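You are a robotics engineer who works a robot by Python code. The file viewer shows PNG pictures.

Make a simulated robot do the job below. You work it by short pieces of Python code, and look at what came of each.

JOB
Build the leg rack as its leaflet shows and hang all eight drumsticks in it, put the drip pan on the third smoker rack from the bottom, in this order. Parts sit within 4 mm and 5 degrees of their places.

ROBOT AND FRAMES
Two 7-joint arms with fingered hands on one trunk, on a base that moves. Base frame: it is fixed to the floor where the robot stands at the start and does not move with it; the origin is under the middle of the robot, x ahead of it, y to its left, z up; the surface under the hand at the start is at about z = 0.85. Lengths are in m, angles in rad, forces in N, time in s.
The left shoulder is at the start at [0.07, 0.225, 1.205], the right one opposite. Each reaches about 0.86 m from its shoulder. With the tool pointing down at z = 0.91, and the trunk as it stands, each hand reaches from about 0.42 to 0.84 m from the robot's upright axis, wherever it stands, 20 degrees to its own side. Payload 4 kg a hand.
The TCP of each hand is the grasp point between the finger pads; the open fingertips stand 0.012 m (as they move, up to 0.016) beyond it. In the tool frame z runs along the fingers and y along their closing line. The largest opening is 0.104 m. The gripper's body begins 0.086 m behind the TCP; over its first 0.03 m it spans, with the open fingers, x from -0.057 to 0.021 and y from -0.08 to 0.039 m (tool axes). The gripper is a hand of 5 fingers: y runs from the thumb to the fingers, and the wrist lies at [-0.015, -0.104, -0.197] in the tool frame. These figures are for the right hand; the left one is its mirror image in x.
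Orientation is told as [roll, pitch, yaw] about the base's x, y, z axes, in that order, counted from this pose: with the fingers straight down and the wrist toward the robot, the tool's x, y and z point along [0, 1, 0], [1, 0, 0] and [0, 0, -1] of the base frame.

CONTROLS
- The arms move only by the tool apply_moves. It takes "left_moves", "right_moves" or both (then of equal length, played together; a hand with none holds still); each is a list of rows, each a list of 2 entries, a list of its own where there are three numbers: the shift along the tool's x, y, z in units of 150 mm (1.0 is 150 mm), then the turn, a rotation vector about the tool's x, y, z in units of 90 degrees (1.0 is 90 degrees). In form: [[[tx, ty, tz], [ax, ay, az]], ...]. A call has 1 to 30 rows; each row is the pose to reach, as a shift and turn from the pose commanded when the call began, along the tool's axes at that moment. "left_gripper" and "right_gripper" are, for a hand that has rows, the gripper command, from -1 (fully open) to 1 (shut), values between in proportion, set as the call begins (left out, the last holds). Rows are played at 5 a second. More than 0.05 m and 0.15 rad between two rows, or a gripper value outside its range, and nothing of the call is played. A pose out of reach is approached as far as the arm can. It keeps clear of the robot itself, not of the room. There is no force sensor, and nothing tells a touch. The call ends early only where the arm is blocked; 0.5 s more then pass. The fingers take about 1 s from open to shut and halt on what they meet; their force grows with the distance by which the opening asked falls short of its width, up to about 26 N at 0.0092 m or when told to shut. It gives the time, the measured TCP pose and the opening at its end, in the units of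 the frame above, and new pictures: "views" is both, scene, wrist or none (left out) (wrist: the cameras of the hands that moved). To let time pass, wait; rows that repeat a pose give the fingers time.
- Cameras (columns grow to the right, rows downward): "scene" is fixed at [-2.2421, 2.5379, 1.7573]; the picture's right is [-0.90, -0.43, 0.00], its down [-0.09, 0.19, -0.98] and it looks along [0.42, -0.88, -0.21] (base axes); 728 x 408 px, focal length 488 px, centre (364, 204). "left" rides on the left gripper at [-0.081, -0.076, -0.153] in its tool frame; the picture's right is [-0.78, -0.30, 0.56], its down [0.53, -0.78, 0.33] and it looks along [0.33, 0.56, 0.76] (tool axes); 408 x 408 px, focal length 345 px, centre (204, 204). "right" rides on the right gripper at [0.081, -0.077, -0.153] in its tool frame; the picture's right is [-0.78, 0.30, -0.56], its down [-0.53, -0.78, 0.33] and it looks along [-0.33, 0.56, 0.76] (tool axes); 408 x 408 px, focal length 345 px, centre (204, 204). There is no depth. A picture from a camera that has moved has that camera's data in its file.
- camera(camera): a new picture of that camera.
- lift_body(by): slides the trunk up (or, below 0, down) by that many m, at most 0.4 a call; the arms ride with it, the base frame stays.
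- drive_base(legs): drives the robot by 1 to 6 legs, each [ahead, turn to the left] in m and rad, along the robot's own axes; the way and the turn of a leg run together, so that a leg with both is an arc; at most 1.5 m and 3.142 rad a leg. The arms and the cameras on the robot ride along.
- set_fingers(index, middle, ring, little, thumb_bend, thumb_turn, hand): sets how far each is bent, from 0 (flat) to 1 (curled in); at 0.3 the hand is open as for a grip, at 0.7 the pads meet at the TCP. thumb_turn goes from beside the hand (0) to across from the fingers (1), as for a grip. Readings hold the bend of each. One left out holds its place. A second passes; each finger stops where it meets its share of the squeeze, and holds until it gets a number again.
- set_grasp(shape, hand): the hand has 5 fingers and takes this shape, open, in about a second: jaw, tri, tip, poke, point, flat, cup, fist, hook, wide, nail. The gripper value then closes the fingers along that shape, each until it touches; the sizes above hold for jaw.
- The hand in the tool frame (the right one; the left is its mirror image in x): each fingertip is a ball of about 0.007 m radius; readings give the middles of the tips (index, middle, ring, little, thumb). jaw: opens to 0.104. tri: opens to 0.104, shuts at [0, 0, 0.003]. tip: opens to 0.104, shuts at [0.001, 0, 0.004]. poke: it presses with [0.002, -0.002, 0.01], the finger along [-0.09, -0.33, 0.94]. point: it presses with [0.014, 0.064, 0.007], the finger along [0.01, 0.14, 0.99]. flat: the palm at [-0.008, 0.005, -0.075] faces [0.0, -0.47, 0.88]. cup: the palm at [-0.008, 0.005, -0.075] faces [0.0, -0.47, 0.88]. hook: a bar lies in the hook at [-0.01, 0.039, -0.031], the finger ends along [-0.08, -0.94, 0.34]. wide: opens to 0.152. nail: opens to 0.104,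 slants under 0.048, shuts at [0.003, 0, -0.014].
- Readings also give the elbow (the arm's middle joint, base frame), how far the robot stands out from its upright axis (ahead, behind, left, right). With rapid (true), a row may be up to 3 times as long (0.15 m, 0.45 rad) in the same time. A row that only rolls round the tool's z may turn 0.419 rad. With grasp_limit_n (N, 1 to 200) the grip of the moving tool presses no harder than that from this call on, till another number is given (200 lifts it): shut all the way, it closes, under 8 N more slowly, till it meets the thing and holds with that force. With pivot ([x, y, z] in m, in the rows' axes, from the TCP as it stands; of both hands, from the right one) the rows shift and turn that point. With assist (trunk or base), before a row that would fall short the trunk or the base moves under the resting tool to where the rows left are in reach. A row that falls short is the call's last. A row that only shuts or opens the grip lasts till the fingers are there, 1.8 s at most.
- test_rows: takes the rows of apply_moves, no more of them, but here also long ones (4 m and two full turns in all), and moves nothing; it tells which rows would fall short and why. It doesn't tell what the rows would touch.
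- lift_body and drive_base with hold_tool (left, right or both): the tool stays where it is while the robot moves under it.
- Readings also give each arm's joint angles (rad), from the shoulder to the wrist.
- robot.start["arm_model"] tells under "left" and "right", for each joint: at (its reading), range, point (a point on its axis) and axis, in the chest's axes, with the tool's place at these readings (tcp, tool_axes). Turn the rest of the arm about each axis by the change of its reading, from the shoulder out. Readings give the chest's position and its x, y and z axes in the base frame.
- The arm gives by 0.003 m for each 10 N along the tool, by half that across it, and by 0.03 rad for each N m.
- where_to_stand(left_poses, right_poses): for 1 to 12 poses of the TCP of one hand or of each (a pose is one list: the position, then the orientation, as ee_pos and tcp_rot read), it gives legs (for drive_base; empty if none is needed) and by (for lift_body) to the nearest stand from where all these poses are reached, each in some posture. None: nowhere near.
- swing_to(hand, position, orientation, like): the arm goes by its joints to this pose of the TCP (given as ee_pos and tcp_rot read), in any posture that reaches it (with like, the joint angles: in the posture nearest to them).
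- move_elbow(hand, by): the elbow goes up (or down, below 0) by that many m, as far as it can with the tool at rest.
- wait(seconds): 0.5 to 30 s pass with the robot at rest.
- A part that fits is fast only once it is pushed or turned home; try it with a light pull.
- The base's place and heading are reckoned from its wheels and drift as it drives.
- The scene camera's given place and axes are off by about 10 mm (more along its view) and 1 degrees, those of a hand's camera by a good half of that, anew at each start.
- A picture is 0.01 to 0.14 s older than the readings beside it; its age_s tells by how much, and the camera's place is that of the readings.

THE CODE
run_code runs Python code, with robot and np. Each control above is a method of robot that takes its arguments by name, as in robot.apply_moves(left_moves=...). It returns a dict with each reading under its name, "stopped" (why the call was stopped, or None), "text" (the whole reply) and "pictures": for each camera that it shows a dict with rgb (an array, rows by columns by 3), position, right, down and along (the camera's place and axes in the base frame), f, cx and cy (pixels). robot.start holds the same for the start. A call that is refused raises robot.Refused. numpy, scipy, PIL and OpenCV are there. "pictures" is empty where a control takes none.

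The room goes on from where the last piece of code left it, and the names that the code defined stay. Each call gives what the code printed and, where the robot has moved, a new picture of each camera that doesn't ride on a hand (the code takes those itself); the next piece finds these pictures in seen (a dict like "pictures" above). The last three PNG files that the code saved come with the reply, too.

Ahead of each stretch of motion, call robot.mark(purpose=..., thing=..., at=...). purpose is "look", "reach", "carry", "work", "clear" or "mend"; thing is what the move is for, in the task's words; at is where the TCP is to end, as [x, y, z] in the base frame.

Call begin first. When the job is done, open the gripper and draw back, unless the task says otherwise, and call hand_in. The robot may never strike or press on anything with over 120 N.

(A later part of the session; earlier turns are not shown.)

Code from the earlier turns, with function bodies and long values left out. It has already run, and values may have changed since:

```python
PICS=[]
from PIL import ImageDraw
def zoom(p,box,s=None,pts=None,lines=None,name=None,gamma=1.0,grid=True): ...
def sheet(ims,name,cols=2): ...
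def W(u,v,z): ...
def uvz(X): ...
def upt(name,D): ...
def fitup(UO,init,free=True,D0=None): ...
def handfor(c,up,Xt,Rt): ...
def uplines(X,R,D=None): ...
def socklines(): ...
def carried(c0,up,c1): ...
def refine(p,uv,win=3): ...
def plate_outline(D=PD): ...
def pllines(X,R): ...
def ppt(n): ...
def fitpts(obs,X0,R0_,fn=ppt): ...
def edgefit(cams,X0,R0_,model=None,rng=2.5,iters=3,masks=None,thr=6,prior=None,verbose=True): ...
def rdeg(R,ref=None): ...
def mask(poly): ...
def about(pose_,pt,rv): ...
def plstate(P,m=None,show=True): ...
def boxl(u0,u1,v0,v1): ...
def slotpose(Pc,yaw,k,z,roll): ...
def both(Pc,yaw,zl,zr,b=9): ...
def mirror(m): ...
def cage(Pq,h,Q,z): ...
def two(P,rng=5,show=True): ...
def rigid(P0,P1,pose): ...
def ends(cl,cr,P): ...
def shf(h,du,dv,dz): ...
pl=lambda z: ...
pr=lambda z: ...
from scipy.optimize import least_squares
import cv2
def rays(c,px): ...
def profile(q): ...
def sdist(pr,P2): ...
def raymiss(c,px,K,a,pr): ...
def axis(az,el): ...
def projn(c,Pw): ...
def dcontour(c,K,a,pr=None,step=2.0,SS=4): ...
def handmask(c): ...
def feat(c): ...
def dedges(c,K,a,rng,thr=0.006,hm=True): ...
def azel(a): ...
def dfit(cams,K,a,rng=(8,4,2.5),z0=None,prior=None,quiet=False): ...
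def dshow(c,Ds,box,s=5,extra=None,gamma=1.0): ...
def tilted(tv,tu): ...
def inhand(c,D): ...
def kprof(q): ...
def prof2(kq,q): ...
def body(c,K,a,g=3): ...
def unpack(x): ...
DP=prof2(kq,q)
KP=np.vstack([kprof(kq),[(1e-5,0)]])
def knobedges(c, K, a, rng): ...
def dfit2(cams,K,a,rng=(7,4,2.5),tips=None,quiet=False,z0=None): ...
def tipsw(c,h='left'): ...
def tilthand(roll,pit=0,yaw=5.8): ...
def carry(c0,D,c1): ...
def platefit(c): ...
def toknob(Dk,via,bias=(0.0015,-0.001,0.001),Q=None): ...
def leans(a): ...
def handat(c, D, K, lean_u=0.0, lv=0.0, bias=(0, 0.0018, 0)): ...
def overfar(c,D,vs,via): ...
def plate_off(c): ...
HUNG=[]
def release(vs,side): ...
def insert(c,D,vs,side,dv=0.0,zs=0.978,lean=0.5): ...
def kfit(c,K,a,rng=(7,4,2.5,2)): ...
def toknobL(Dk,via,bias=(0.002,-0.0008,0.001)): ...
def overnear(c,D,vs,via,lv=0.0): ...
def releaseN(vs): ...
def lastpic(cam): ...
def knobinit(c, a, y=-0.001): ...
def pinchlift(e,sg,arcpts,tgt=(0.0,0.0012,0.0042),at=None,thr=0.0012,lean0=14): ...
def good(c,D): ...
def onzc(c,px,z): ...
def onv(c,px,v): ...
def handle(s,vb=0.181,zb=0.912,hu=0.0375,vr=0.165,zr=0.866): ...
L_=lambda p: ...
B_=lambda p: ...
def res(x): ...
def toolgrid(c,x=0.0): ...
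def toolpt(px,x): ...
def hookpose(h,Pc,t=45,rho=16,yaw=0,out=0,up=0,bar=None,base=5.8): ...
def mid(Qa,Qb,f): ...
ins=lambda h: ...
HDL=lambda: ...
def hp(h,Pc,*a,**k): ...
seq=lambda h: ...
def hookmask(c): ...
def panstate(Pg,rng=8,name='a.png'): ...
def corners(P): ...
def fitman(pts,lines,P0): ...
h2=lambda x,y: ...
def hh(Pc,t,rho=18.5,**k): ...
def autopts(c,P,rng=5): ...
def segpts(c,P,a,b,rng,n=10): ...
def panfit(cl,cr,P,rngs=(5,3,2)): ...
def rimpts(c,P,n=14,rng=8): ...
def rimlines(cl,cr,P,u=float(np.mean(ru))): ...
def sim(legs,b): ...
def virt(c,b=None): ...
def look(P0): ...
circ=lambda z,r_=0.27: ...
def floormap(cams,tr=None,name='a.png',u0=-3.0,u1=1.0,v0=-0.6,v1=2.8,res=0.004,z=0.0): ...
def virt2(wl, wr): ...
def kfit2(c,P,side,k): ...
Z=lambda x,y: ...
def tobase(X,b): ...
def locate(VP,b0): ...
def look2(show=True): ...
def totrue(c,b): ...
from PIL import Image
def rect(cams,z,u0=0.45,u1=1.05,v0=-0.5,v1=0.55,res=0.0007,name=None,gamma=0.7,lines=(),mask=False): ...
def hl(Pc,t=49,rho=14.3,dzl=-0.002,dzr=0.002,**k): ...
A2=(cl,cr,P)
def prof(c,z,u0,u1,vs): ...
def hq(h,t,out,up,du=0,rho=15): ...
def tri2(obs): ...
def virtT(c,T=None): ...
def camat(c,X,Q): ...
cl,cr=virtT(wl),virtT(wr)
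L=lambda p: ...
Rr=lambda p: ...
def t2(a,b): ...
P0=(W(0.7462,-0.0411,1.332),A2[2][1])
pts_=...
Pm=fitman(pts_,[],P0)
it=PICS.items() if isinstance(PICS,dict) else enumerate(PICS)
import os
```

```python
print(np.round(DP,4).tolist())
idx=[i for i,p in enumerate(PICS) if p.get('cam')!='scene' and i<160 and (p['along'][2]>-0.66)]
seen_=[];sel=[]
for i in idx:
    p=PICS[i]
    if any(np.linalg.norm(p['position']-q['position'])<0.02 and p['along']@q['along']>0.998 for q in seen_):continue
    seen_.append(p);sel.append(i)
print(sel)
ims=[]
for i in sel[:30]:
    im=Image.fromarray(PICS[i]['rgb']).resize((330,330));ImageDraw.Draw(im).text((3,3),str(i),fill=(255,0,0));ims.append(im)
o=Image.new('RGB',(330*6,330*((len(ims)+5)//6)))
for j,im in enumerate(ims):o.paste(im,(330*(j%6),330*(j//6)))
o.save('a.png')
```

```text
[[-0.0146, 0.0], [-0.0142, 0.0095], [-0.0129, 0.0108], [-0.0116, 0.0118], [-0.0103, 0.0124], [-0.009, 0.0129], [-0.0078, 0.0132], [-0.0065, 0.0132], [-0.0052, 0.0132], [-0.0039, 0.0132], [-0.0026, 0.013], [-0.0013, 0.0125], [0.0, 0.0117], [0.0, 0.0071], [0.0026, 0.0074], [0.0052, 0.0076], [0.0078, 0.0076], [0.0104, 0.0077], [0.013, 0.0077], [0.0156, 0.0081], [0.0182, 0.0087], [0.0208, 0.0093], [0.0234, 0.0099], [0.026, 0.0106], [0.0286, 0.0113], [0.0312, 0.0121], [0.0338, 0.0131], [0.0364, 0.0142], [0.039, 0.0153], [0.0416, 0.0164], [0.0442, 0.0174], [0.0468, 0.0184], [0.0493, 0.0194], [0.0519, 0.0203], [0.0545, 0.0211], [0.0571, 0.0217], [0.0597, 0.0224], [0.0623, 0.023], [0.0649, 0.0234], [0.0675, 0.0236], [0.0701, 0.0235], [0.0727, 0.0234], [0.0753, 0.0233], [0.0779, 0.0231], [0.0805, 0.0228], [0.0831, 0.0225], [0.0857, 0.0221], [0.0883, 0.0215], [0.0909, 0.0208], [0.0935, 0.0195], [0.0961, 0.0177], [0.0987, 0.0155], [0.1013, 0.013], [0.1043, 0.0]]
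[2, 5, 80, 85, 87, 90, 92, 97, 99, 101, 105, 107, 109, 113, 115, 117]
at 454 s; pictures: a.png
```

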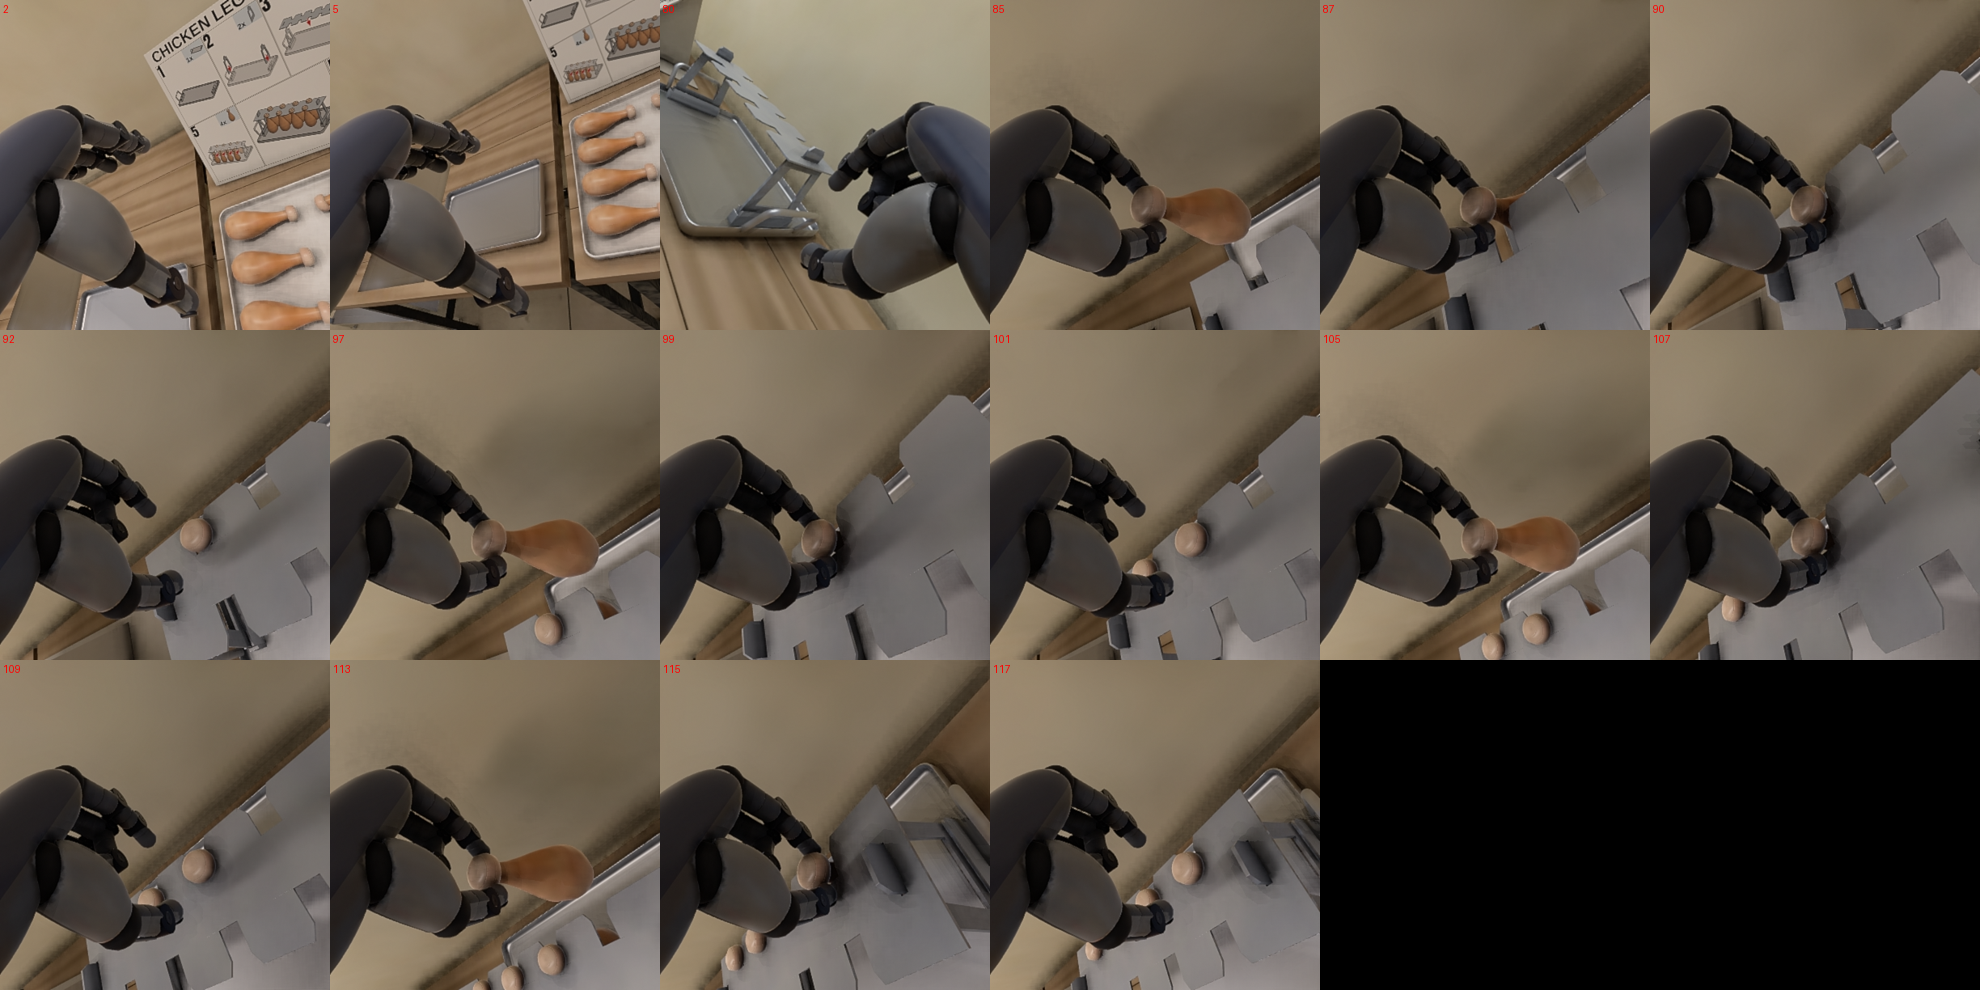

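```python
sel=[i for i,p in enumerate(PICS) if i<153 and p.get('cam')=='left' and uvz(p['position'])[1]>0.15]
seen_=[];s2=[]
for i in sel:
    p=PICS[i]
    if any(np.linalg.norm(p['position']-q['position'])<0.02 and p['along']@q['along']>0.998 for q in seen_):continue
    seen_.append(p);s2.append(i)
print(s2,os.listdir('pics')[:20],len(os.listdir('pics')))
ims=[]
for i in s2[:36]:
    im=Image.fromarray(PICS[i]['rgb']).resize((330,330));ImageDraw.Draw(im).text((3,3),str(i),fill=(255,0,0));ims.append(im)
o=Image.new('RGB',(330*6,330*((len(ims)+5)//6)))
for j,im in enumerate(ims):o.paste(im,(330*(j%6),330*(j//6)))
o.save('a.png')
```

```text
[0, 2, 5, 15, 21, 23, 25, 31, 79, 81, 83, 84, 94, 96, 103, 104, 111, 112, 119, 120, 127, 128, 135, 136, 143, 144] ['147_right.json', '813_left.json', '222_right.json', '001_scene.png', '221_right.png', '308_scene.json', '178_left.png', '312_left.png', '544_left.json', '507_left.png', '257_scene.png', '687_left.png', '149_right.json', '609_left.json', '482_scene.json', '824_right.png', '162_left.png', '493_left.png', '511_scene.json', '291_scene.json'] 1396
at 454 s; pictures: a.png
```

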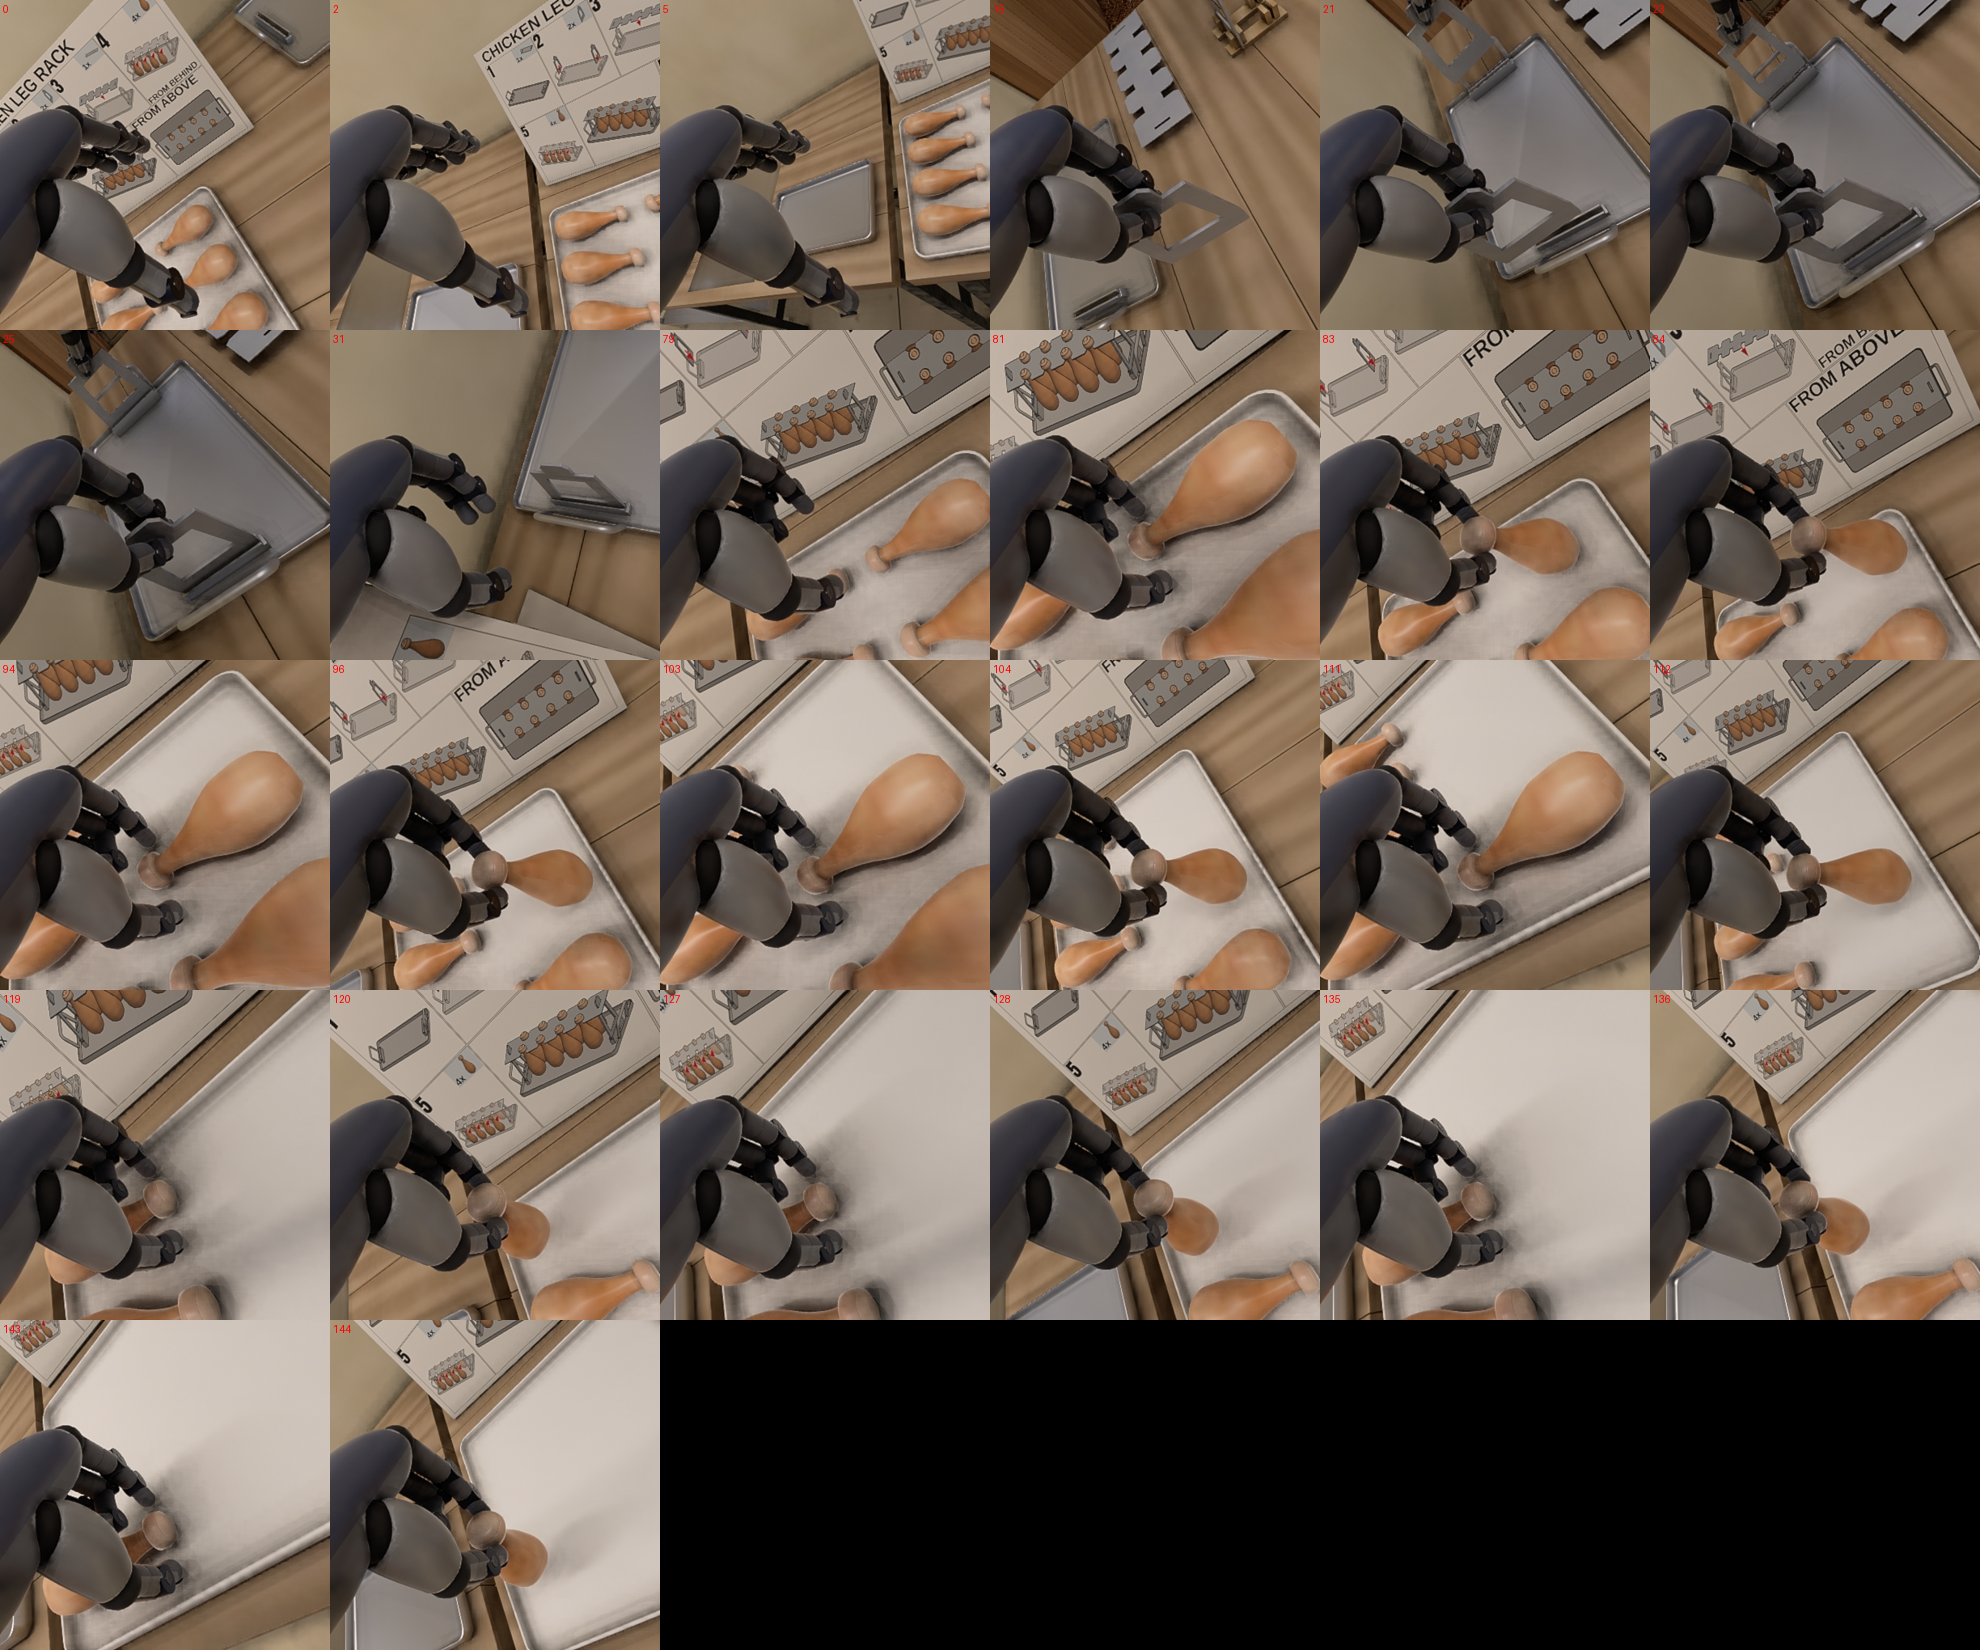

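```python
sheet([zoom(PICS[83],(205,0,408,150),4,grid=True),zoom(PICS[84],(195,15,398,185),4,grid=True),zoom(PICS[96],(170,0,373,135),4,grid=True),zoom(PICS[0],(170,95,373,220),4,grid=True)],'a.png',2)
```

```text
at 454 s; pictures: a.png
```

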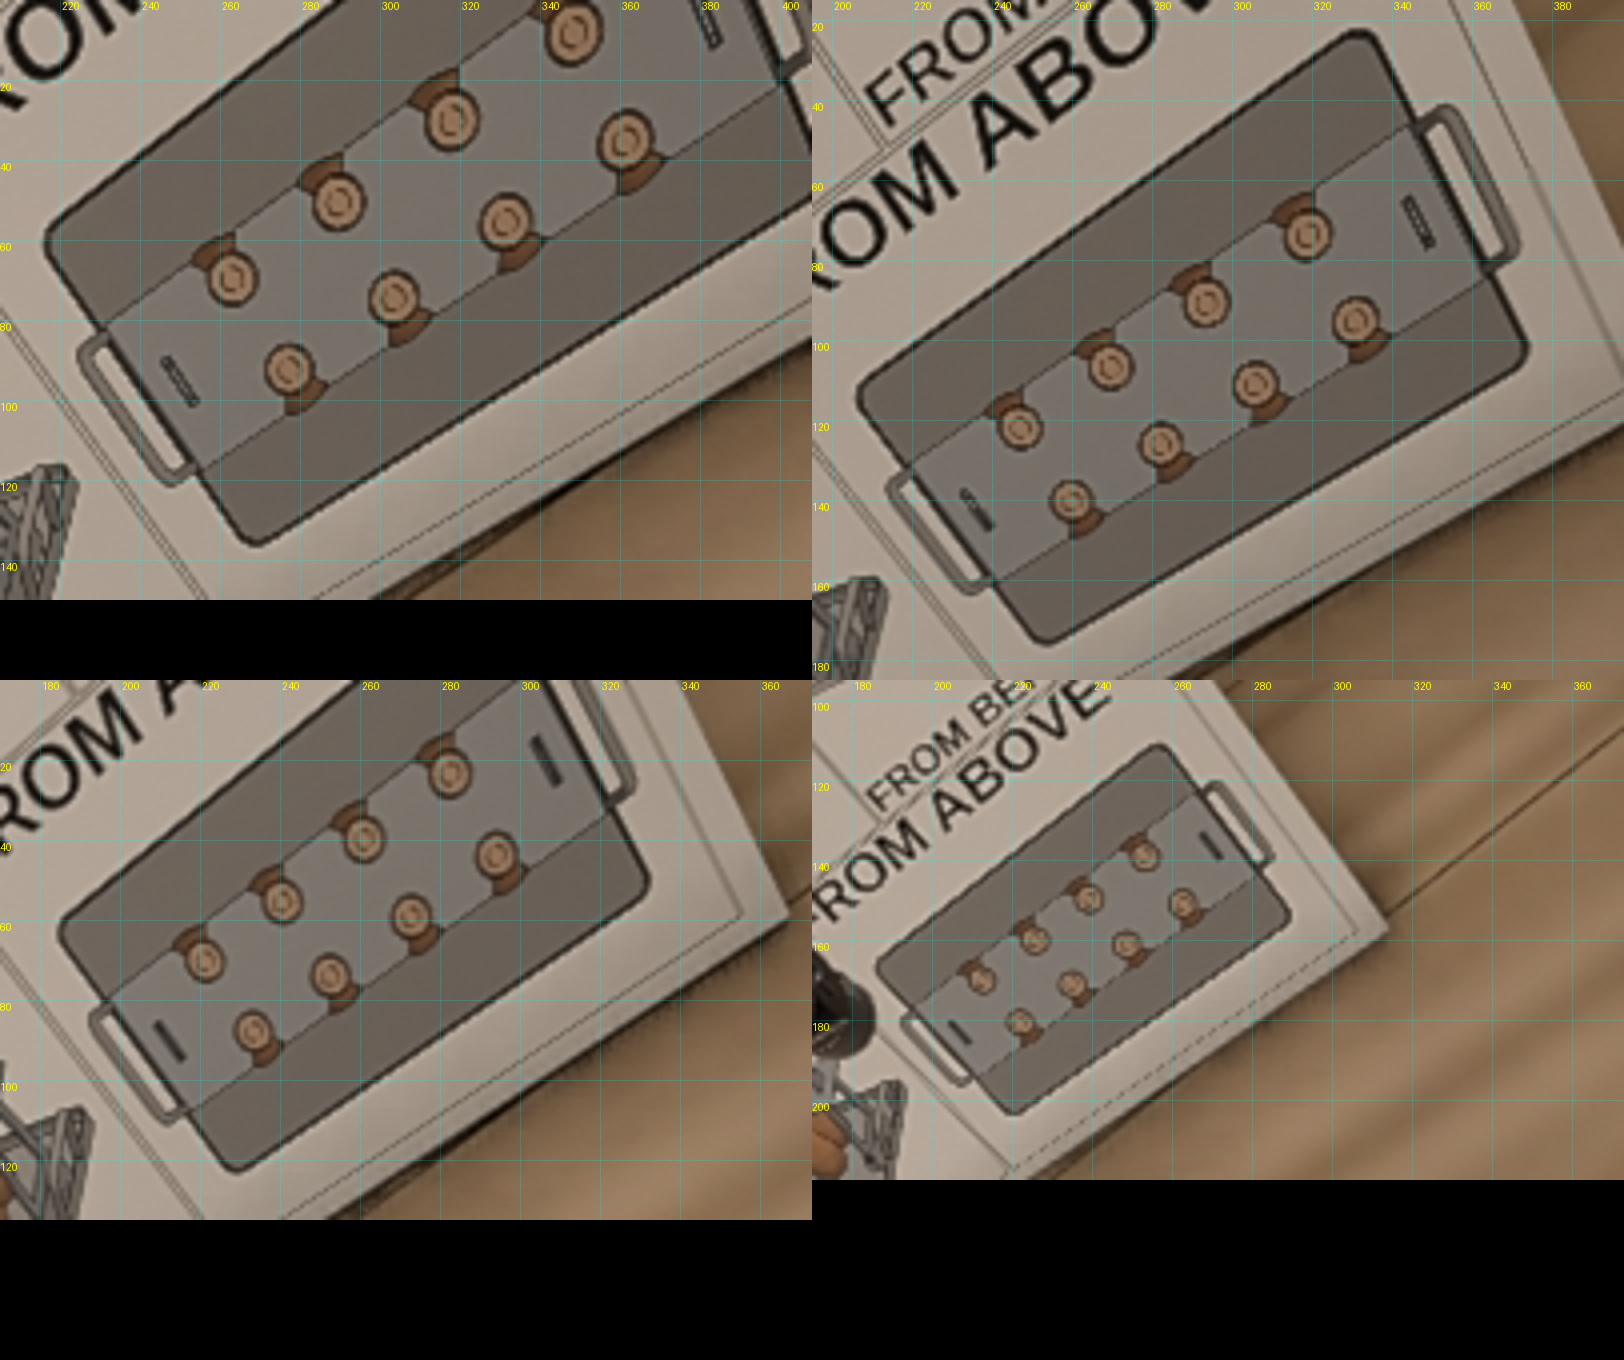

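```python
def leaf(p,box,zs,off=0):
    px=np.array([((x-off)/4+box[0]-0.5,y/4+box[1]-0.5) for x,y in zs],np.float32)
    sc_=4.0
    mod=np.array([(700+k*63.7*sc_,400-s*29*sc_) for s in(1,-1) for k in(-1.5,-.5,.5,1.5)],np.float32)
    for it in range(3):
        Hh,_=cv2.findHomography(px,mod);w=cv2.warpPerspective(p['rgb'],Hh,(1400,800),flags=cv2.INTER_CUBIC)
        g=w.astype(float).mean(2);new=[]
        for m in mod:
            # dark outline ring of the knob
            ang=np.linspace(0,2*np.pi,48,endpoint=False);rr=np.arange(9.5,17,0.1)*sc_
            xs=(m[0]+np.outer(np.cos(ang),rr)).astype(np.float32);ys=(m[1]+np.outer(np.sin(ang),rr)).astype(np.float32)
            pr=cv2.remap(g.astype(np.float32),xs,ys,cv2.INTER_LINEAR);rm=rr[pr.argmin(1)]
            f=least_squares(lambda x:x[0]+x[1]*np.cos(ang)+x[2]*np.sin(ang)+x[3]*np.cos(2*ang)-rm,[52,0,0,0],loss='soft_l1',f_scale=1).x;new.append(m+f[1:3])
        px=cv2.perspectiveTransform(np.array(new,np.float32)[None],np.linalg.inv(Hh))[0]
    cols=np.concatenate([np.arange(int(700+k*63.7*sc_-40),int(700+k*63.7*sc_+40)) for k in(-2,-1,0,1)])
    pr=g[:,cols].mean(1);out=[]
    for c0 in(200,600):
        i=c0-25+np.argmin(pr[c0-25:c0+25]);seg=pr[i-10:i+11];seg=seg-np.linspace(seg[0],seg[-1],21);wgt=np.clip(-seg,0,None);out.append((np.arange(i-10,i+11)*wgt).sum()/wgt.sum())
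    hw=(out[1]-out[0])/2/sc_;print('plate half width in knob-29 units',hw,'-> knob row at',29*50/hw,'ring r',f[0]/sc_,f[3]/sc_)
    return Image.fromarray(w)
a=leaf(PICS[83],(205,0),[(232,278),(338,202),(451,119),(573,33),(289,369),(393,297),(505,222),(625,140)])
b=leaf(PICS[84],(195,15),[(1020,427),(1111,367),(1206,303),(1308,235),(1072,502),(1161,444),(1255,384),(1356,321)],812)
c_=leaf(PICS[96],(170,-170),[(205,960),(283,901),(364,839),(450,773),(254,1031),(330,976),(411,916),(496,856)])
o=Image.new('RGB',(1400,1600));o.paste(a,(0,0));o.paste(b,(0,800));o.save('a.png')
```

```text
plate half width in knob-29 units 48.959142665389834 -> knob row at 29.61653168459245 ring r 12.696153838812512 -0.6702524408617436
plate half width in knob-29 units 49.061882396149 -> knob row at 29.5545121626604 ring r 12.75639566638864 -0.7030035257581992
plate half width in knob-29 units 48.909976408541425 -> knob row at 29.646303402157812 ring r 12.759088312358628 -0.684000866224223
at 454 s; pictures: a.png
```

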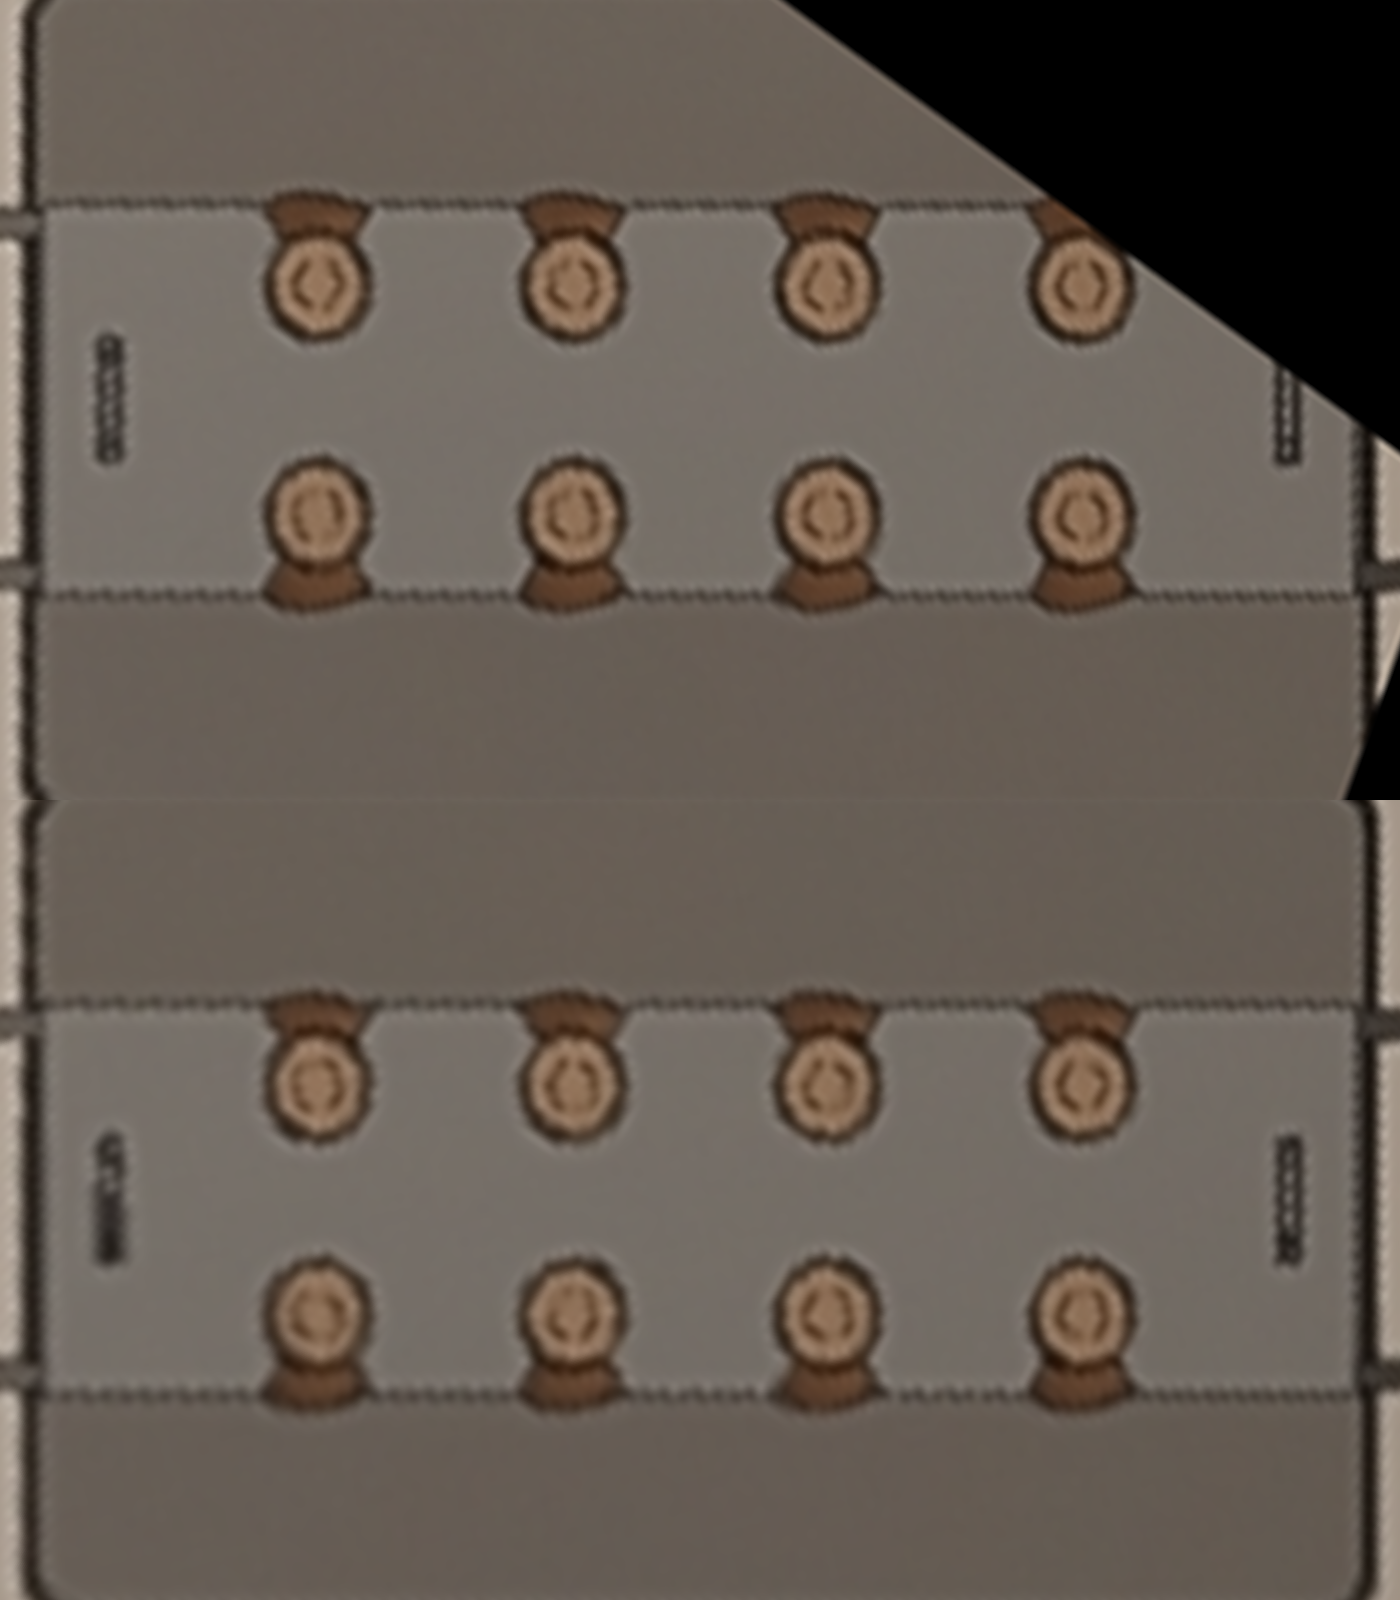

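Request:
hand_in()

```text
Handed in.
```

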